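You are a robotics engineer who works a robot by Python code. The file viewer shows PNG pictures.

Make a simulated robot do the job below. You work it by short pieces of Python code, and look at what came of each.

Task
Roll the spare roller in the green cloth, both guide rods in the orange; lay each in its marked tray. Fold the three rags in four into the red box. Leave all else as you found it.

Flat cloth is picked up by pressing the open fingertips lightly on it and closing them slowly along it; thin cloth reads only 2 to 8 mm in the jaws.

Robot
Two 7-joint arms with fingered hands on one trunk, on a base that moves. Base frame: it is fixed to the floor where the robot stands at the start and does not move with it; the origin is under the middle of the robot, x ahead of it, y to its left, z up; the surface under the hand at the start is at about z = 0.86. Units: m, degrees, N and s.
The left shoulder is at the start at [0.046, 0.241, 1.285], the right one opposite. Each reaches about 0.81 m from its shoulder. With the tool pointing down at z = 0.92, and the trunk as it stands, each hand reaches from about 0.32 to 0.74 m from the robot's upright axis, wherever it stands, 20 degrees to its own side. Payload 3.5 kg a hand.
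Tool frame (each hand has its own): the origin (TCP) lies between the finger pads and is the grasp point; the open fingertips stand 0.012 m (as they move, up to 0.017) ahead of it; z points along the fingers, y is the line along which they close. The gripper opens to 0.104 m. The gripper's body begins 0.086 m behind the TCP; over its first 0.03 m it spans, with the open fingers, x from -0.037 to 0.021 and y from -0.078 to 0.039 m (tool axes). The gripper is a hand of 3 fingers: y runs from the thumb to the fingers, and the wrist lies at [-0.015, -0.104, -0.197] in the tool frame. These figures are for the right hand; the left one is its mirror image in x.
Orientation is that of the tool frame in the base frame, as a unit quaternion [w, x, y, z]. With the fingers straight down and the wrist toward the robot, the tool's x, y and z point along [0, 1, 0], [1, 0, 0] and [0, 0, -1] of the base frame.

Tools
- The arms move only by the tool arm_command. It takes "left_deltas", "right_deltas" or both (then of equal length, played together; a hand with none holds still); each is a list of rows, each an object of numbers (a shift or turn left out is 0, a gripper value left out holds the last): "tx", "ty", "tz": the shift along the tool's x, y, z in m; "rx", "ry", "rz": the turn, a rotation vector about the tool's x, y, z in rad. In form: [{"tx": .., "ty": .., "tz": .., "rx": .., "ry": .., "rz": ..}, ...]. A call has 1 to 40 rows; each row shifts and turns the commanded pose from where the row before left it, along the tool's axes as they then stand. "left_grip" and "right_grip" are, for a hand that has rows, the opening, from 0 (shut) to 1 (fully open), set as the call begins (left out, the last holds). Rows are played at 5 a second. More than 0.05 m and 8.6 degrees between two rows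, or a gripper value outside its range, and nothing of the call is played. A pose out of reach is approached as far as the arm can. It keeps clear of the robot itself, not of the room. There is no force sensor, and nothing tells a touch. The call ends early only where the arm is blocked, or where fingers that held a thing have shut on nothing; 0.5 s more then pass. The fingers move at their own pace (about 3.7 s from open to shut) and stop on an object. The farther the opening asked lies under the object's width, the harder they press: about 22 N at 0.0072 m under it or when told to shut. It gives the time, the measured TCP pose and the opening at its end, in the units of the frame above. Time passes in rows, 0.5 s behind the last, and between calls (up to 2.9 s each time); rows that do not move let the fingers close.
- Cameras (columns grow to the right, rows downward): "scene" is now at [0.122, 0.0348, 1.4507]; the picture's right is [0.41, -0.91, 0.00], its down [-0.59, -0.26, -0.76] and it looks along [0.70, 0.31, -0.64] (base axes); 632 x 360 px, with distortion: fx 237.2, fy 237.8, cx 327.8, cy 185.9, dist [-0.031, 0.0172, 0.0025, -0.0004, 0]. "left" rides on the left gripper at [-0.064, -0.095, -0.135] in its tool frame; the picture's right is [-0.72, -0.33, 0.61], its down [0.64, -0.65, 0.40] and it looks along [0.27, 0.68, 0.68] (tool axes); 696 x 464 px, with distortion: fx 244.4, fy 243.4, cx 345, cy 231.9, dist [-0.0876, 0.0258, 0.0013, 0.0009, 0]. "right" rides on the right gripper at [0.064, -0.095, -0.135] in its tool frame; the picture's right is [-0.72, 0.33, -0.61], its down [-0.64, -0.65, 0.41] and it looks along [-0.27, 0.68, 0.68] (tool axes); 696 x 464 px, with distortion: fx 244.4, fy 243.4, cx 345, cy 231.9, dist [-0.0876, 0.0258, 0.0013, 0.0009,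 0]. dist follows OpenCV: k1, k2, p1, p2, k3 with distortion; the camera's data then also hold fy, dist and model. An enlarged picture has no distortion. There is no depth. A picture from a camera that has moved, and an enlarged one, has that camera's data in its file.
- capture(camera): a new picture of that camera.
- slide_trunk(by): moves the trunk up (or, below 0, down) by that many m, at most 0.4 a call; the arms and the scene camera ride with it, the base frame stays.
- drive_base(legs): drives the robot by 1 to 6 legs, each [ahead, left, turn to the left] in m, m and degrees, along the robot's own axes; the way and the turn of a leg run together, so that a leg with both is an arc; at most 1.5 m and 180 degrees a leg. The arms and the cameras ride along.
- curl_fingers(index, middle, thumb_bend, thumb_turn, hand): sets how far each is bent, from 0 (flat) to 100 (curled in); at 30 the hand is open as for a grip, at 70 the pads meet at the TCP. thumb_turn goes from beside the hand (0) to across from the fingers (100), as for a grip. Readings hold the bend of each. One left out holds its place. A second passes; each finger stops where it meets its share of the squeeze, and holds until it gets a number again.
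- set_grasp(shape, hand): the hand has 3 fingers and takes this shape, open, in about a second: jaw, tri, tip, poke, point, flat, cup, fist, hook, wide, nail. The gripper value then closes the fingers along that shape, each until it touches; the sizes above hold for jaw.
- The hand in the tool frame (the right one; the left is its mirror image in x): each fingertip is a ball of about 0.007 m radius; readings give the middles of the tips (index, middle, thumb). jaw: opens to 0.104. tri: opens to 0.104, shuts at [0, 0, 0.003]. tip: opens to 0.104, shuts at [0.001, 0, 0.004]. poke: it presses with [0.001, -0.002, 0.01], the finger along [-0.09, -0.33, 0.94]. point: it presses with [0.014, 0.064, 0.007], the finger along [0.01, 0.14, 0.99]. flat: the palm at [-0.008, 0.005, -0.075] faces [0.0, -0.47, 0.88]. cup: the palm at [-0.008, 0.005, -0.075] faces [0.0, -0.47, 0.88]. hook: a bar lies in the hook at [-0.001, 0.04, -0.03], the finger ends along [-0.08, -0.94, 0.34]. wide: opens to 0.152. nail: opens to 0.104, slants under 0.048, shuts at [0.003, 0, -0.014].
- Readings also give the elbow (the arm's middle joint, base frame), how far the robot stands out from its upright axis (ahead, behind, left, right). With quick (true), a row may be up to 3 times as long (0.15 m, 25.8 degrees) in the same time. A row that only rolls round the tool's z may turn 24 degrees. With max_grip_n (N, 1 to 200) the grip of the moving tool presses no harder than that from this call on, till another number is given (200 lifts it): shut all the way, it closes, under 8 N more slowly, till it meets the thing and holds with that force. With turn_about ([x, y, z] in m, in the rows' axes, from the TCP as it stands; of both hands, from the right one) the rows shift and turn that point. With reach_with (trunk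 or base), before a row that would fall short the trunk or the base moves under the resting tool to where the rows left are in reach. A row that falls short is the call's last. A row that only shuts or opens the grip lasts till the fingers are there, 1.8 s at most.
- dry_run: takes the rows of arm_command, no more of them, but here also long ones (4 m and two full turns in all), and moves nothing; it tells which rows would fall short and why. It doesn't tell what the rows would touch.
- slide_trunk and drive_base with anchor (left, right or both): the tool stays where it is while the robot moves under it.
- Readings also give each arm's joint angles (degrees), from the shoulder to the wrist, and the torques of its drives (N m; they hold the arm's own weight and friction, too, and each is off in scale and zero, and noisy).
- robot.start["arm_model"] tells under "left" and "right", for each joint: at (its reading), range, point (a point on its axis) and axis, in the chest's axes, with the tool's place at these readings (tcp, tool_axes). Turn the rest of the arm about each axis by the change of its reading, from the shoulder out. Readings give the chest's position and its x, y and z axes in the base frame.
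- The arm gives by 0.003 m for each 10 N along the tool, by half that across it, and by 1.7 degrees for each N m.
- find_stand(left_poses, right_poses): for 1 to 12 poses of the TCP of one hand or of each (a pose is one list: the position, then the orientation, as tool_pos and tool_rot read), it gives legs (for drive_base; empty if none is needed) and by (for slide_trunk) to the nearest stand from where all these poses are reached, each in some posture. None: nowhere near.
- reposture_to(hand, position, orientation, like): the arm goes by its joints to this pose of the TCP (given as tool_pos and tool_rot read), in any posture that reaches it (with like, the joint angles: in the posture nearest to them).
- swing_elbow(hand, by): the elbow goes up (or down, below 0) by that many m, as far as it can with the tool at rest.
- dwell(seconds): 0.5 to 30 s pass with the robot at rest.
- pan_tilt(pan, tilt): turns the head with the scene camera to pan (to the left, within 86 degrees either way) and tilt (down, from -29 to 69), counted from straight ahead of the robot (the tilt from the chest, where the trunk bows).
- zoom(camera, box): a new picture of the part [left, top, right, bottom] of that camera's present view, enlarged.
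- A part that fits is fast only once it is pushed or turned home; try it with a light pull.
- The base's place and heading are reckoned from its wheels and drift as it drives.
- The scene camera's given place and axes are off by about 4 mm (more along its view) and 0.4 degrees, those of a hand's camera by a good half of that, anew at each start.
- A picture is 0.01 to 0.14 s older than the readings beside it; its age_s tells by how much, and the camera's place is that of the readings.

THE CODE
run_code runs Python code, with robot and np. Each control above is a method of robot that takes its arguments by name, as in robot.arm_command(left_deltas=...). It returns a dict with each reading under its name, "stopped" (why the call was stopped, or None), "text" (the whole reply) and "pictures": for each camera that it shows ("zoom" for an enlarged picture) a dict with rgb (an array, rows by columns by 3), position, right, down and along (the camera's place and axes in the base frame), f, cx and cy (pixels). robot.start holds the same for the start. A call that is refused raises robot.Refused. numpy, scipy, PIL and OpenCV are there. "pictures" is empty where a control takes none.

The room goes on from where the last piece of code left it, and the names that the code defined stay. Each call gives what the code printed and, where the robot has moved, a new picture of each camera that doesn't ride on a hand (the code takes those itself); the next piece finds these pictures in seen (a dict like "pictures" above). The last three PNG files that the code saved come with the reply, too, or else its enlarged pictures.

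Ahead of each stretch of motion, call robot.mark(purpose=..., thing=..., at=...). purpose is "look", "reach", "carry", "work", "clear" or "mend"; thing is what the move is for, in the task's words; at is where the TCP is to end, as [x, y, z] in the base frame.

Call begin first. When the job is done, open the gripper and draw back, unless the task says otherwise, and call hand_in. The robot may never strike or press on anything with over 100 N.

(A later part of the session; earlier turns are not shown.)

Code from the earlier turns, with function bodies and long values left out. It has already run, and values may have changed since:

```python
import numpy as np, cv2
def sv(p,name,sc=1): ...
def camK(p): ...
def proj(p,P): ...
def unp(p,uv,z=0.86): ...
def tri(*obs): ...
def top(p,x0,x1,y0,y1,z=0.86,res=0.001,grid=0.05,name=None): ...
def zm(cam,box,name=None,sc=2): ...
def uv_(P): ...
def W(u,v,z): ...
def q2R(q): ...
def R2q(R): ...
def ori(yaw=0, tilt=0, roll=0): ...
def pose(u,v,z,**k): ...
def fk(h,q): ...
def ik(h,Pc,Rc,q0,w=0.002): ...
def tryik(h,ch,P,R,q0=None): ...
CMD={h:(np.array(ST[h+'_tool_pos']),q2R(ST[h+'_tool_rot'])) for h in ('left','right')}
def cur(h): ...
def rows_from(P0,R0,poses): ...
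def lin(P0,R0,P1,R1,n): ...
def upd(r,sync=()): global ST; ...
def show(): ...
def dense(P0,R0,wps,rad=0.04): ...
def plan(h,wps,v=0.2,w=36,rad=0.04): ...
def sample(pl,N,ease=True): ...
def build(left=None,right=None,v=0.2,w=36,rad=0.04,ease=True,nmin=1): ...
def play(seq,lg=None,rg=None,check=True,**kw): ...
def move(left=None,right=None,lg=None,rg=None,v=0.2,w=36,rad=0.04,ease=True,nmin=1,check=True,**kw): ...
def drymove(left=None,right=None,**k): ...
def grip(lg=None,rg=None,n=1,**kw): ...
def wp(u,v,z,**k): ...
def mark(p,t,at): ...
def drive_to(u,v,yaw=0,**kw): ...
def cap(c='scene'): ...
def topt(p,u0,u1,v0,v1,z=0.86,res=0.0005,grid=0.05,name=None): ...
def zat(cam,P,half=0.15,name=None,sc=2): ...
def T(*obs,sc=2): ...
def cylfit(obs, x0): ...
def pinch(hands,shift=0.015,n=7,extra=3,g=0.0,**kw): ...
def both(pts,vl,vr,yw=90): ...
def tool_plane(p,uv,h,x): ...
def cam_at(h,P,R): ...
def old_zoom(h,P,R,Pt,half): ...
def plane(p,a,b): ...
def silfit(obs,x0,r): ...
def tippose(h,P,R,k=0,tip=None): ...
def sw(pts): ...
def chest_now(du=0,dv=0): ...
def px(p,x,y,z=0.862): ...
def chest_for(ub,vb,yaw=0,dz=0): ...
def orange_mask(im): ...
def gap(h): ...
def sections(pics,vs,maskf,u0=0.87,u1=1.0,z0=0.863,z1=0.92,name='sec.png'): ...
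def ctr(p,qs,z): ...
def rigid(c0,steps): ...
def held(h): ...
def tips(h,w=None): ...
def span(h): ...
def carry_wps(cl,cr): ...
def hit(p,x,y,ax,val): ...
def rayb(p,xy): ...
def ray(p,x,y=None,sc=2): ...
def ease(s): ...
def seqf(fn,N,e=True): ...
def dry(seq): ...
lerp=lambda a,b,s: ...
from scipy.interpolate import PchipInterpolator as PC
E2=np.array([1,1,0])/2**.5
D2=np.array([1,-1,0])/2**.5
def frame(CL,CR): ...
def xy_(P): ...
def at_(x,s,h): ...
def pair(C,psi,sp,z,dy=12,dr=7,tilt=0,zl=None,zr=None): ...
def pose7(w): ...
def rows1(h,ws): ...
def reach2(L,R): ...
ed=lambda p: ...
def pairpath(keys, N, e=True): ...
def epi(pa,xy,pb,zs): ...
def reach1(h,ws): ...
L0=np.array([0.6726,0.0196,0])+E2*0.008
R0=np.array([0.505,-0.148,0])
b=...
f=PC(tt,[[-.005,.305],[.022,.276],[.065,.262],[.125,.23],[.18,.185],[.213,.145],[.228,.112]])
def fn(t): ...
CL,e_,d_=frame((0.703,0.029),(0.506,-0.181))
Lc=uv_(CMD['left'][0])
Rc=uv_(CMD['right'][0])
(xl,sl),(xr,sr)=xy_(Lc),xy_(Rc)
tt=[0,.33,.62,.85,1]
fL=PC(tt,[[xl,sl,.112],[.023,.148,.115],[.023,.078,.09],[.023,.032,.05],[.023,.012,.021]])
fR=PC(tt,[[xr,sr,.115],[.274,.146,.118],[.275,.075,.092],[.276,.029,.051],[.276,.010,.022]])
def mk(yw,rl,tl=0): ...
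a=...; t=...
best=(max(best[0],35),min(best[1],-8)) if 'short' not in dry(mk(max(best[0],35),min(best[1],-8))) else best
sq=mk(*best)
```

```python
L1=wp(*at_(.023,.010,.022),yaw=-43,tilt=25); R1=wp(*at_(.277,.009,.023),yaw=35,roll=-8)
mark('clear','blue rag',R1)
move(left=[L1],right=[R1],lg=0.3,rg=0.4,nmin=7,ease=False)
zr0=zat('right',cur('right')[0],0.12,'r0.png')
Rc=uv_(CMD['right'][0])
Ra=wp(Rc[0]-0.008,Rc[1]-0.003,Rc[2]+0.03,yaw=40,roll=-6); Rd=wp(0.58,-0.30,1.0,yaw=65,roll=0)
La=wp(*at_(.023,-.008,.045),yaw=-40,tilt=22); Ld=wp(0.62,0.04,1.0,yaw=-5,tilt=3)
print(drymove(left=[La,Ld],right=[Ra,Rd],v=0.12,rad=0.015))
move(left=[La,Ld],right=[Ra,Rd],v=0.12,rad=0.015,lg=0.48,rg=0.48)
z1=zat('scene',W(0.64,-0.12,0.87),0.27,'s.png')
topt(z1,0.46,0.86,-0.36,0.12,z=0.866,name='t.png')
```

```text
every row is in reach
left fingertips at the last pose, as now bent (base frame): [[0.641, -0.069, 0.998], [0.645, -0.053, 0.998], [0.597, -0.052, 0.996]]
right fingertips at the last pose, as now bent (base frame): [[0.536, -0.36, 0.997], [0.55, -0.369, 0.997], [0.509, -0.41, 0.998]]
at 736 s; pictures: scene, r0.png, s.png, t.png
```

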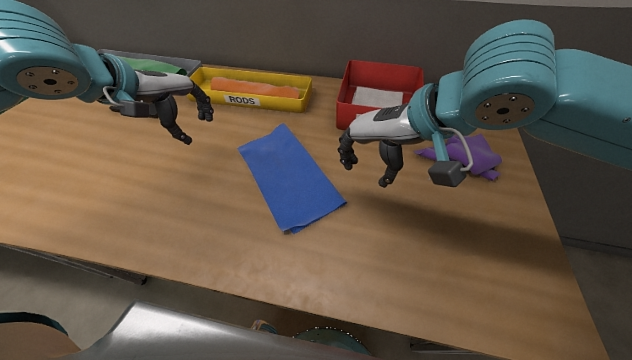

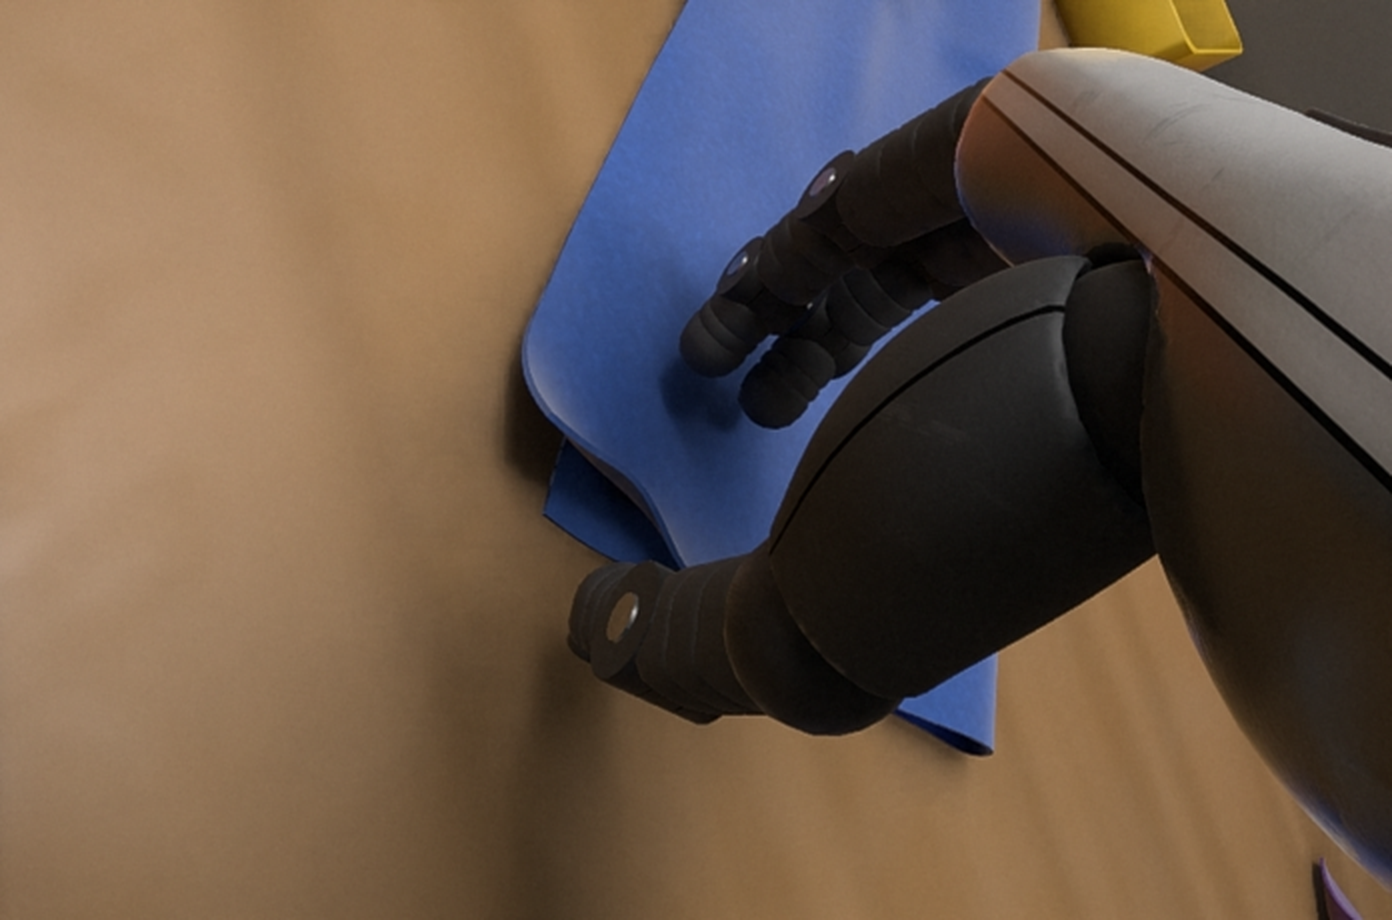

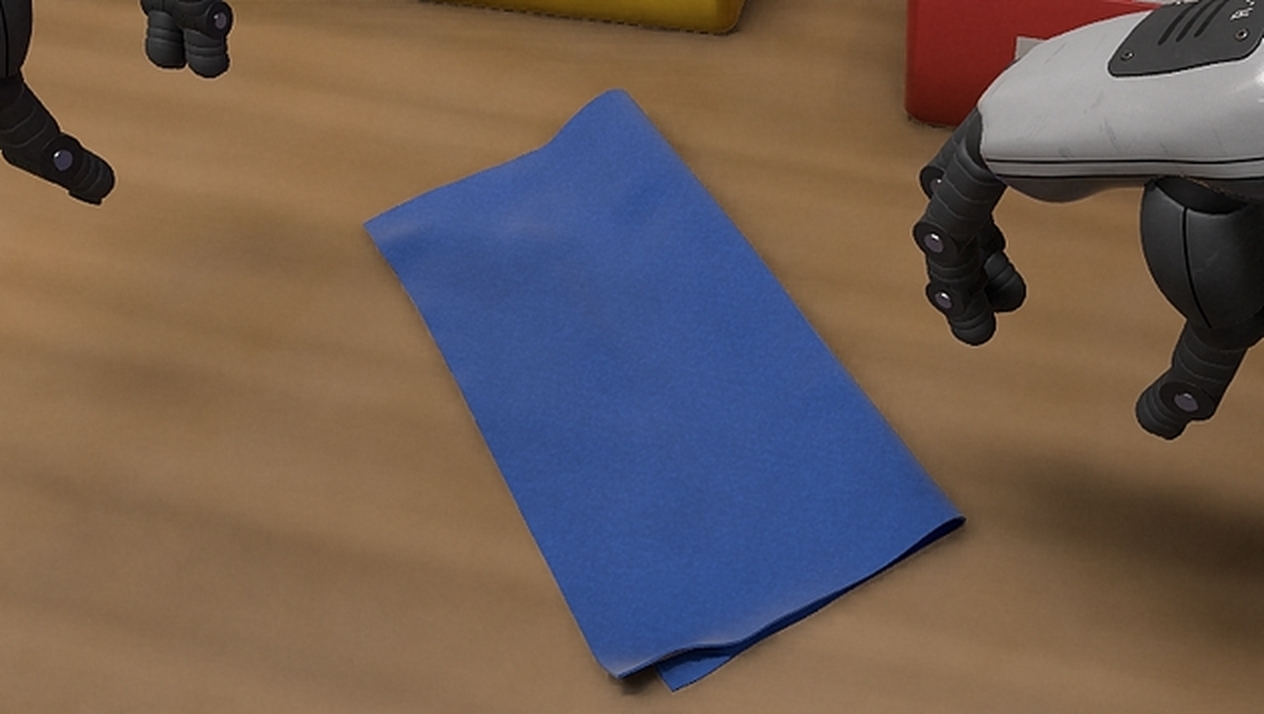

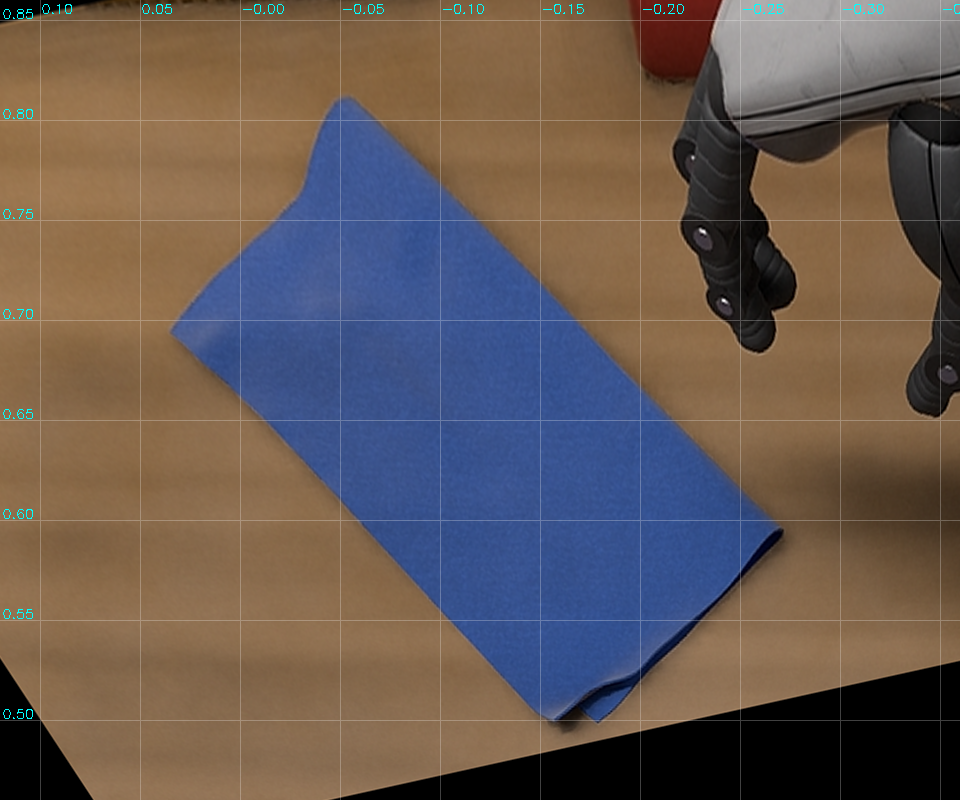

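```python
C=(0.6515,-0.120)
Lm,Rm=pair(C,46,0.12,0.95,dy=16); Lh,Rh=pair(C,46,0.092,0.892); Lp,Rp=pair(C,46,0.092,0.872)
t=drymove(left=[Lm,Lh,Lp],right=[Rm,Rh,Rp],v=0.15); print(t)
if 'short' not in t:
    mark('reach','blue rag',Lp)
    move(left=[Lm,Lh],right=[Rm,Rh],v=0.15)
    zl=zat('left',W(*C,0.87),0.22,'l.png'); zr=zat('right',W(*C,0.87),0.22,'r.png')
    show()
```

```text
every row is in reach
left fingertips at the last pose, as now bent (base frame): [[0.63, -0.176, 0.87], [0.623, -0.161, 0.868], [0.568, -0.198, 0.87]]
right fingertips at the last pose, as now bent (base frame): [[0.668, -0.228, 0.869], [0.681, -0.239, 0.867], [0.63, -0.281, 0.869]]
left uvz [ 0.6201 -0.0883  0.8925] cmd-meas [-0.0017  0.0003 -0.0005] dang 0.2 open 0.0494 jaw q [79, 52, -86, 133, 36, -99, 114] elb [0.44 0.16 1.1 ]
right uvz [ 0.684  -0.1514  0.8921] cmd-meas [ 0.0006 -0.0006 -0.0001] dang 0.3 open 0.0485 jaw q [83, -1, -82, 69, 70, -55, 14] elb [ 0.54 -0.51  1.09]
base [ 0.1687 -0.3048] -8.7 chest z 1.1709 t 738.0
at 738 s; pictures: scene, l.png, r.png
```

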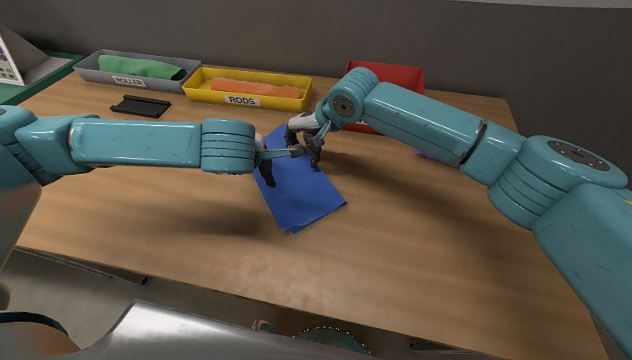

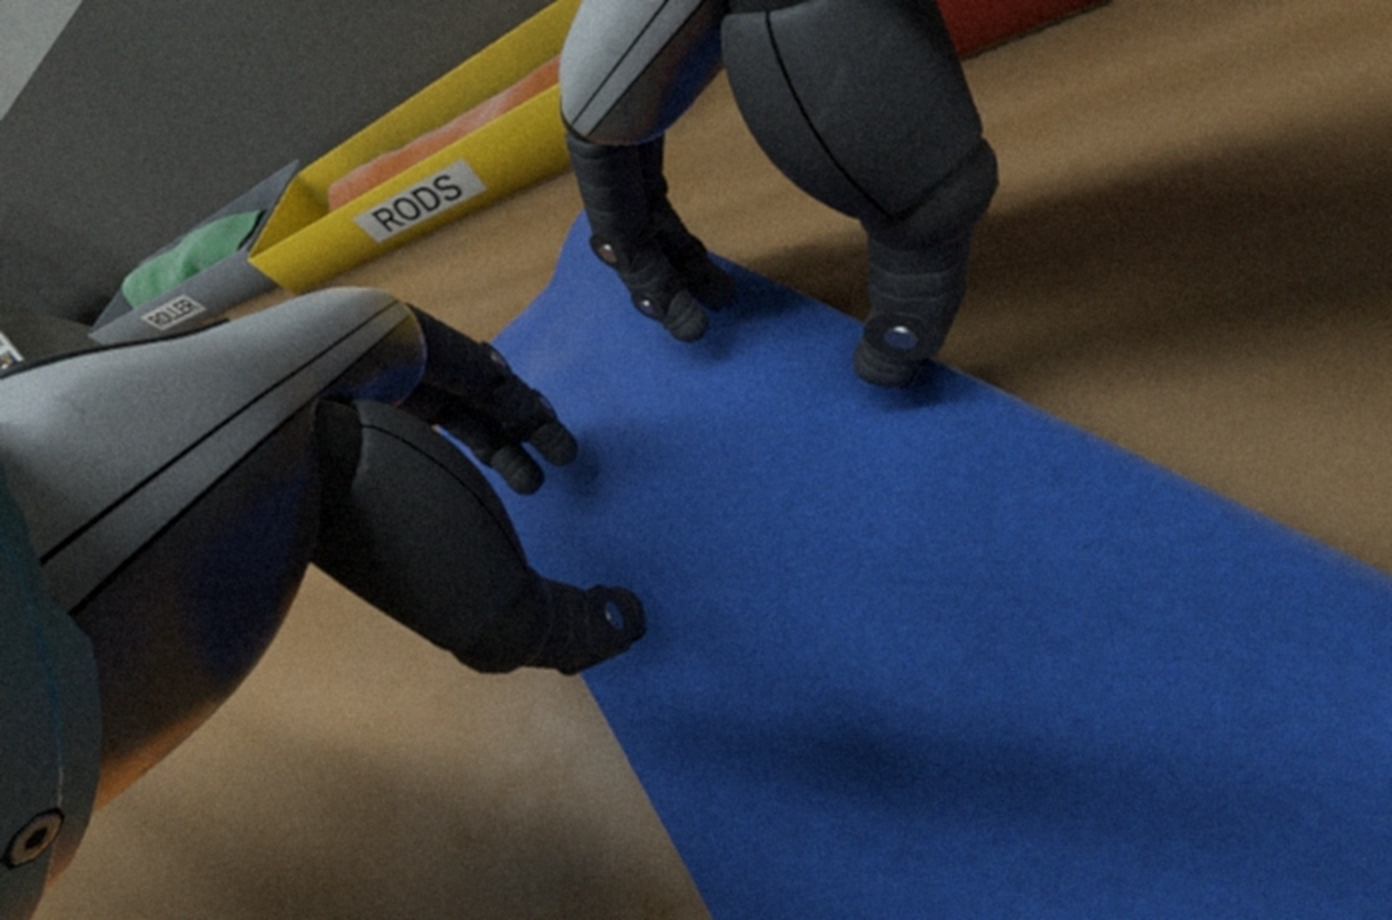

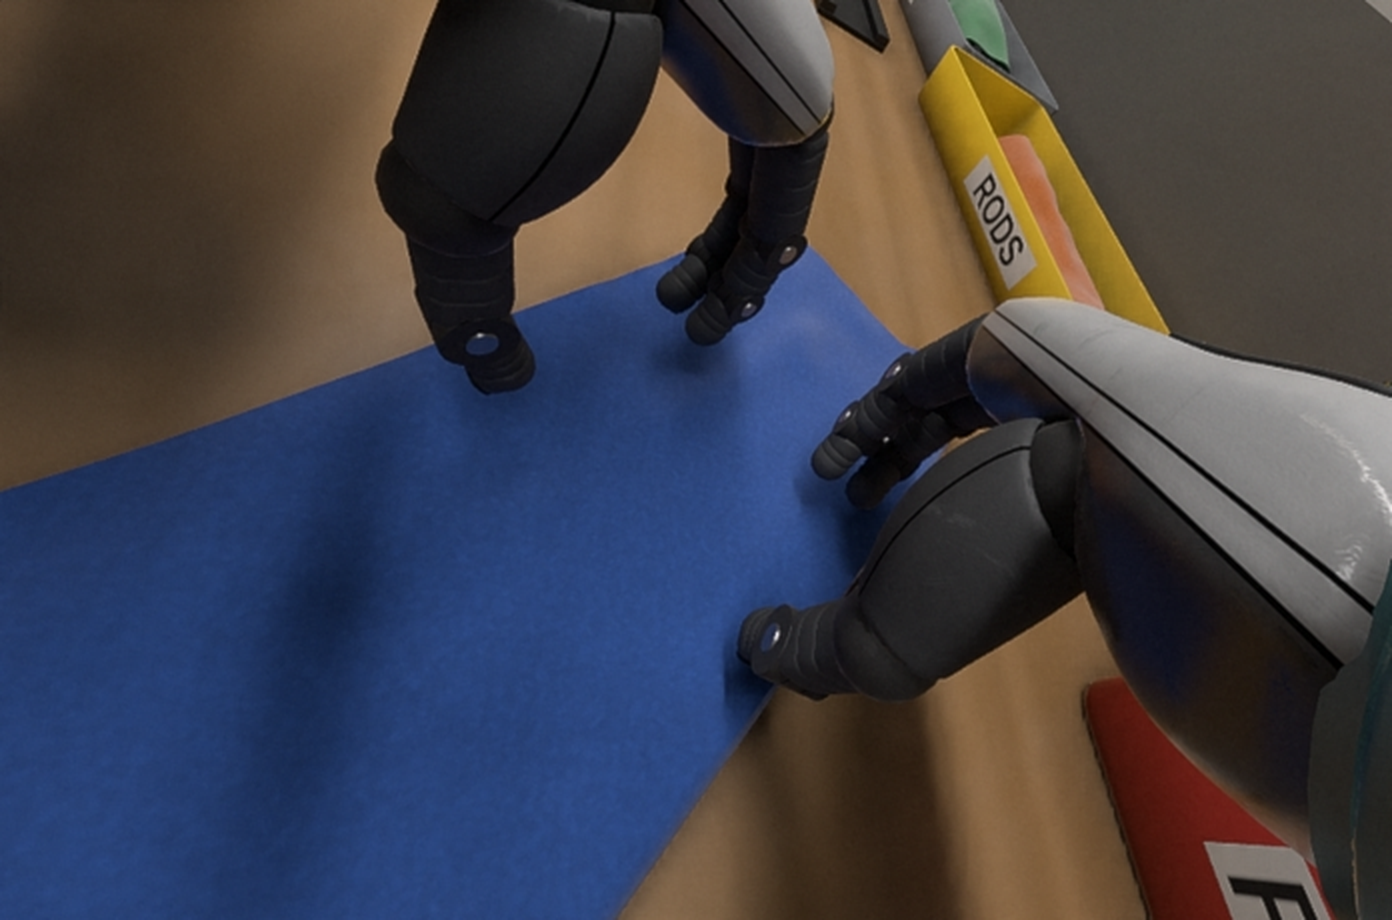

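```python
e2=np.array([.695,.719]); d2=np.array([.719,-.695])
for p,pts in ((zl,[(585,680),(710,915),(860,322),(1390,570)]),(zr,[(430,345),(680,255),(775,690),(620,915),(808,245)])):
    print([ed(px(p,*q,0.865)) for q in pts])
Lp,Rp=pair(C,46,0.092,0.872,zl=0.8712,zr=0.8716)
move(left=[Lp],right=[Rp],v=0.05)
print(gap('left'),gap('right'),tips('left')[:,2],tips('right')[:,2])
if -0.0045<gap('left')<-0.0012 and -0.0045<gap('right')<-0.001:
    pinch(['left','right'],0.0,n=8,extra=3)
    print(gap('left'),gap('right'),held('left'),held('right'))
    zl=zat('left',W(*C,0.87),0.2,'l.png'); zr=zat('right',W(*C,0.87),0.2,'r.png'); z1=zat('scene',W(0.64,-0.12,0.87),0.27,'s.png')
```

```text
[(-0.0249, -0.0779), (-0.0884, -0.0818), (-0.0027, 0.0727), (-0.1198, 0.0693)]
[(-0.0341, -0.0797), (0.0694, -0.0741), (-0.0357, 0.0693), (-0.0971, 0.068), (0.1434, -0.0505)]
-0.0025000000000000577 -0.0020999999999999908 [0.8711 0.8696 0.87  ] [0.87   0.8697 0.8708]
-0.0030000000000000027 -0.0017999999999999128 (0.0139, 0.013, 0.0138) (0.0138, 0.0119, 0.0118)
at 745 s; pictures: scene, l.png, r.png, s.png
```

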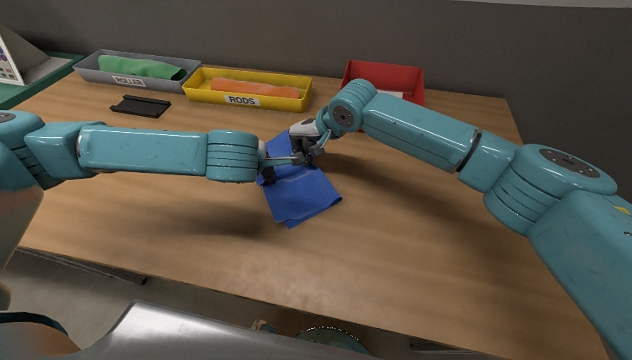

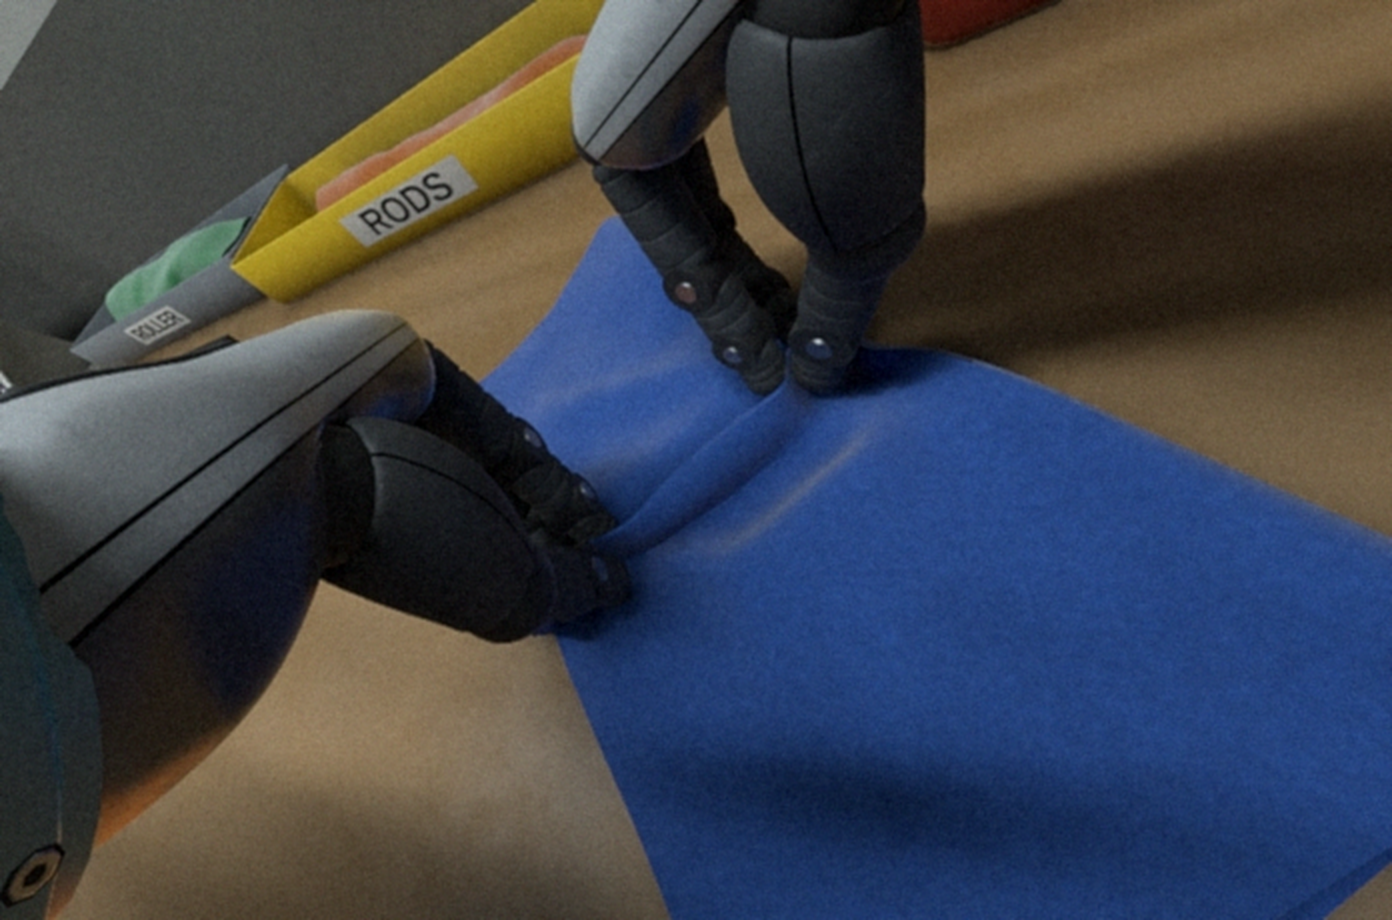

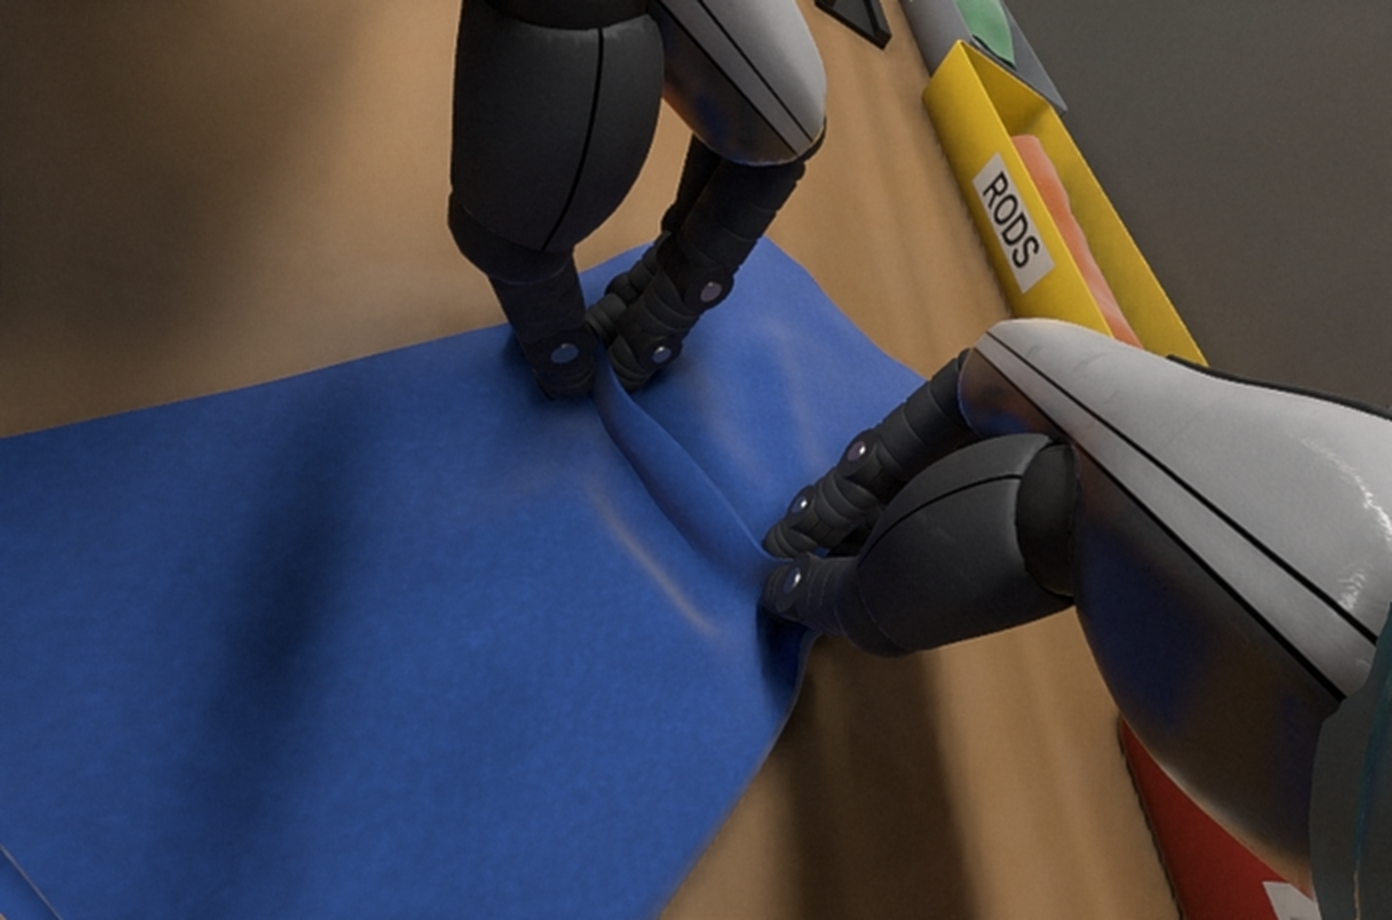

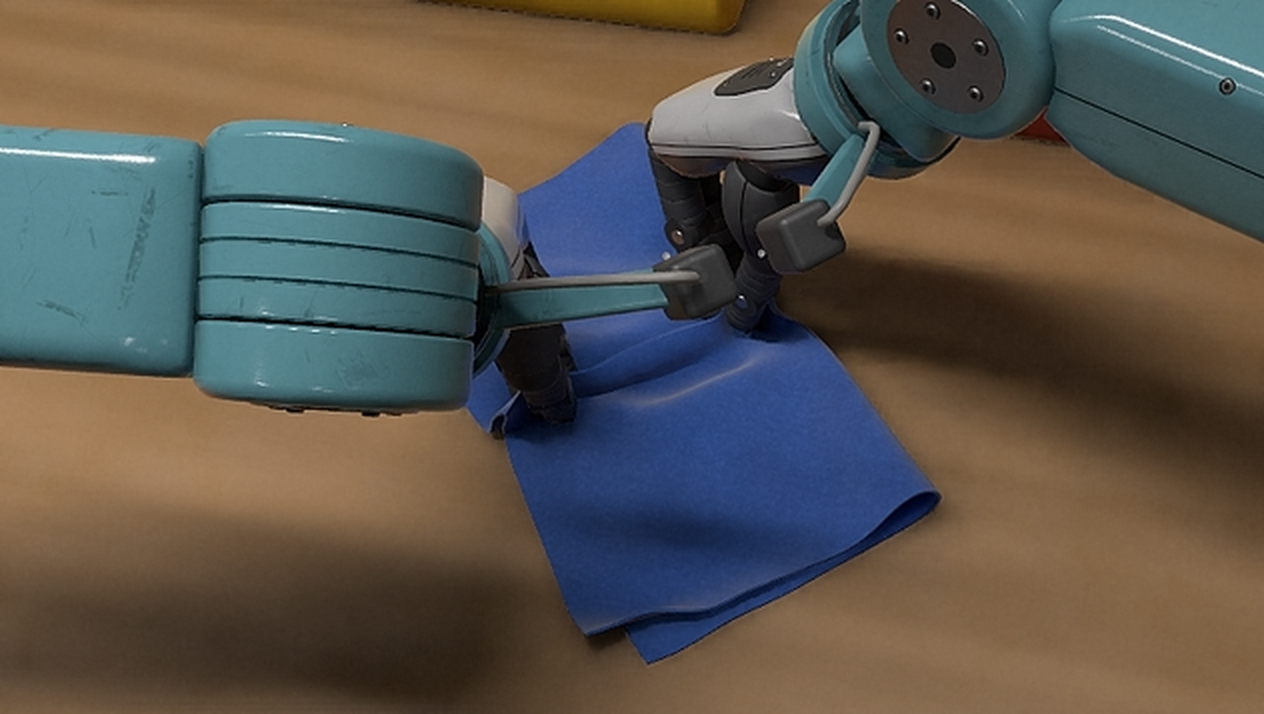

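```python
L_,R_=pair(C,44,0.093,0.935,tilt=2)
mark('work','blue rag',L_)
try: move(left=[L_],right=[R_],v=0.09)
except RuntimeError as e: print(e)
print(held('left'),held('right'))
zl=zat('left',W(*C,0.9),0.2,'l.png'); zr=zat('right',W(*C,0.9),0.2,'r.png'); z1=zat('scene',W(0.64,-0.12,0.89),0.2,'s.png')
```

```text
(0.0139, 0.013, 0.0138) (0.0148, 0.0134, 0.0123)
at 748 s; pictures: scene, l.png, r.png, s.png
```

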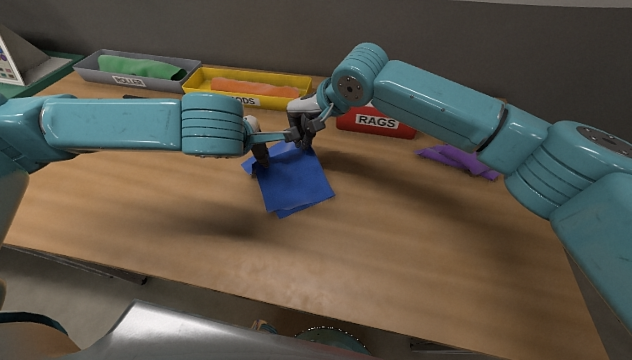

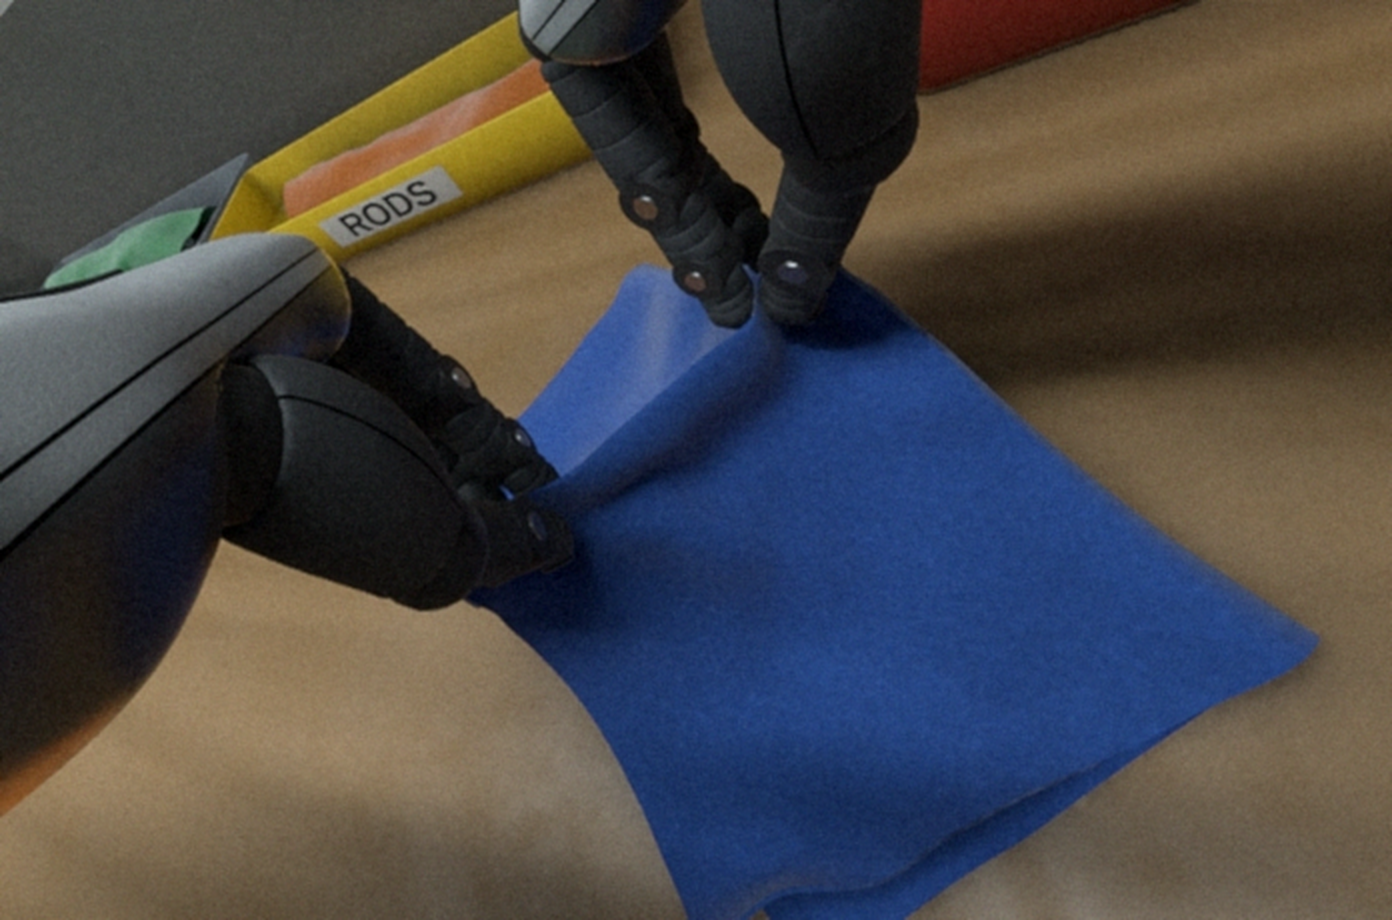

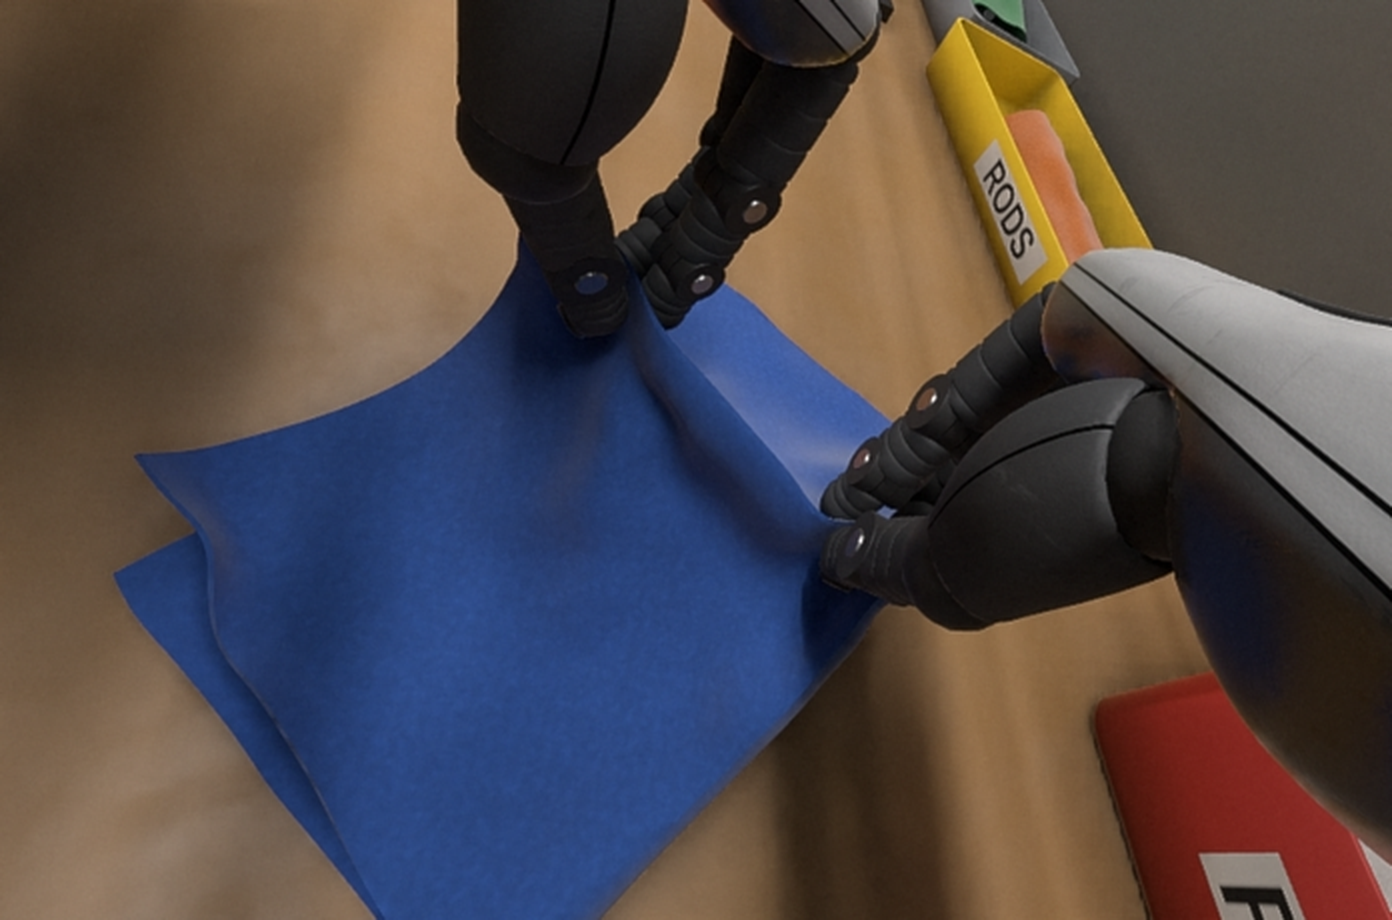

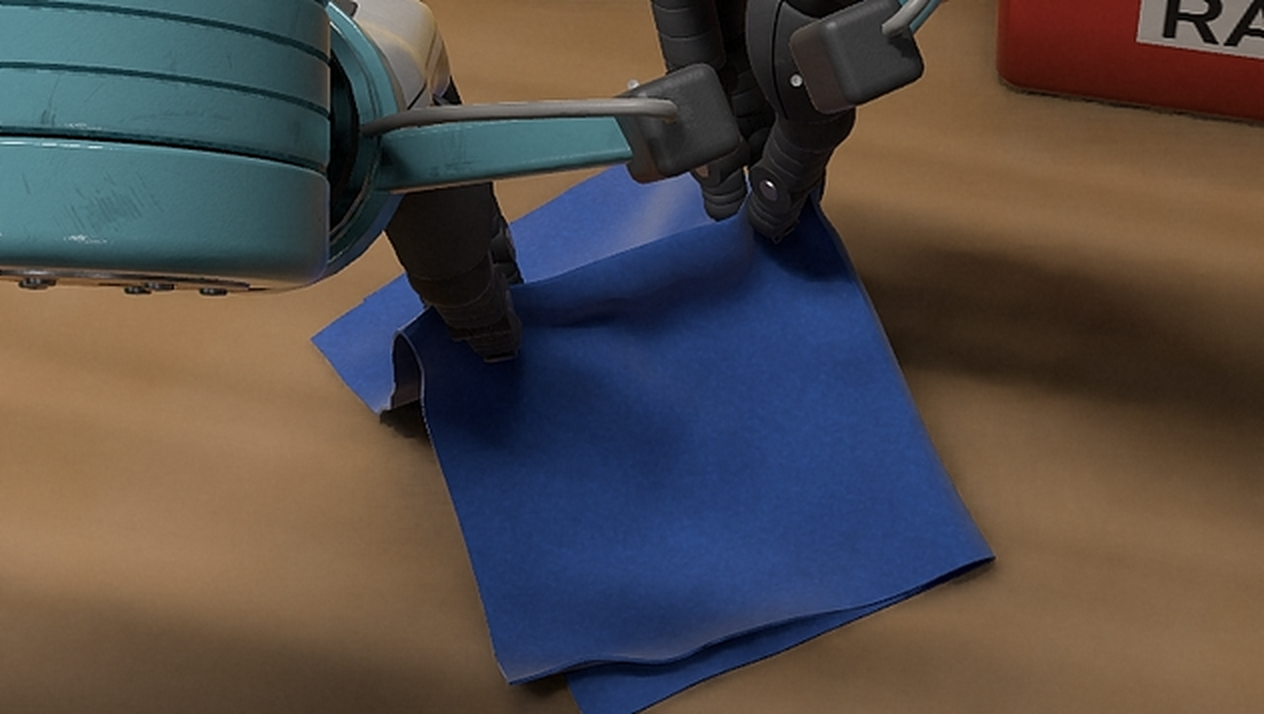

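```python
sq=pairpath([(0,*C,0.935,44,0.093,2),(.35,0.655,-0.128,1.015,38,0.093,4),(.7,0.69,-0.22,1.07,17,0.093,10),(1,0.75,-0.305,1.09,0,0.093,15)],15)
print(dry(sq))
mark('carry','blue rag',sq['left'][-1])
play(sq)
show(); print(held('left'),held('right'))
zs=zat('scene',W(0.76,-0.3,1.02),0.14,'s.png'); pl=cap('left'); sv(pl,'l.png',2); pr=cap('right'); sv(pr,'r.png',2)
```

```text
every row is in reach
left fingertips at the last pose, as now bent (base frame): [[0.703, -0.381, 1.088], [0.709, -0.366, 1.088], [0.692, -0.371, 1.085]]
right fingertips at the last pose, as now bent (base frame): [[0.691, -0.456, 1.088], [0.691, -0.475, 1.088], [0.679, -0.464, 1.085]]
left uvz [ 0.7499 -0.26    1.0908] cmd-meas [ 0.0001  0.0015 -0.0008] dang 0.0 open 0.0 jaw q [100, 30, -75, 106, 51, -75, 66] elb [0.52 0.06 1.18]
right uvz [ 0.7497 -0.3506  1.0911] cmd-meas [ 0.0003 -0.0009 -0.0011] dang 0.1 open 0.0 jaw q [98, 31, -72, 107, 50, -77, 65] elb [ 0.52 -0.67  1.17]
base [ 0.1687 -0.3048] -8.7 chest z 1.1701 t 751.2
(0.0154, 0.0144, 0.0125) (0.014, 0.012, 0.0109)
at 752 s; pictures: scene, s.png, l.png, r.png
```

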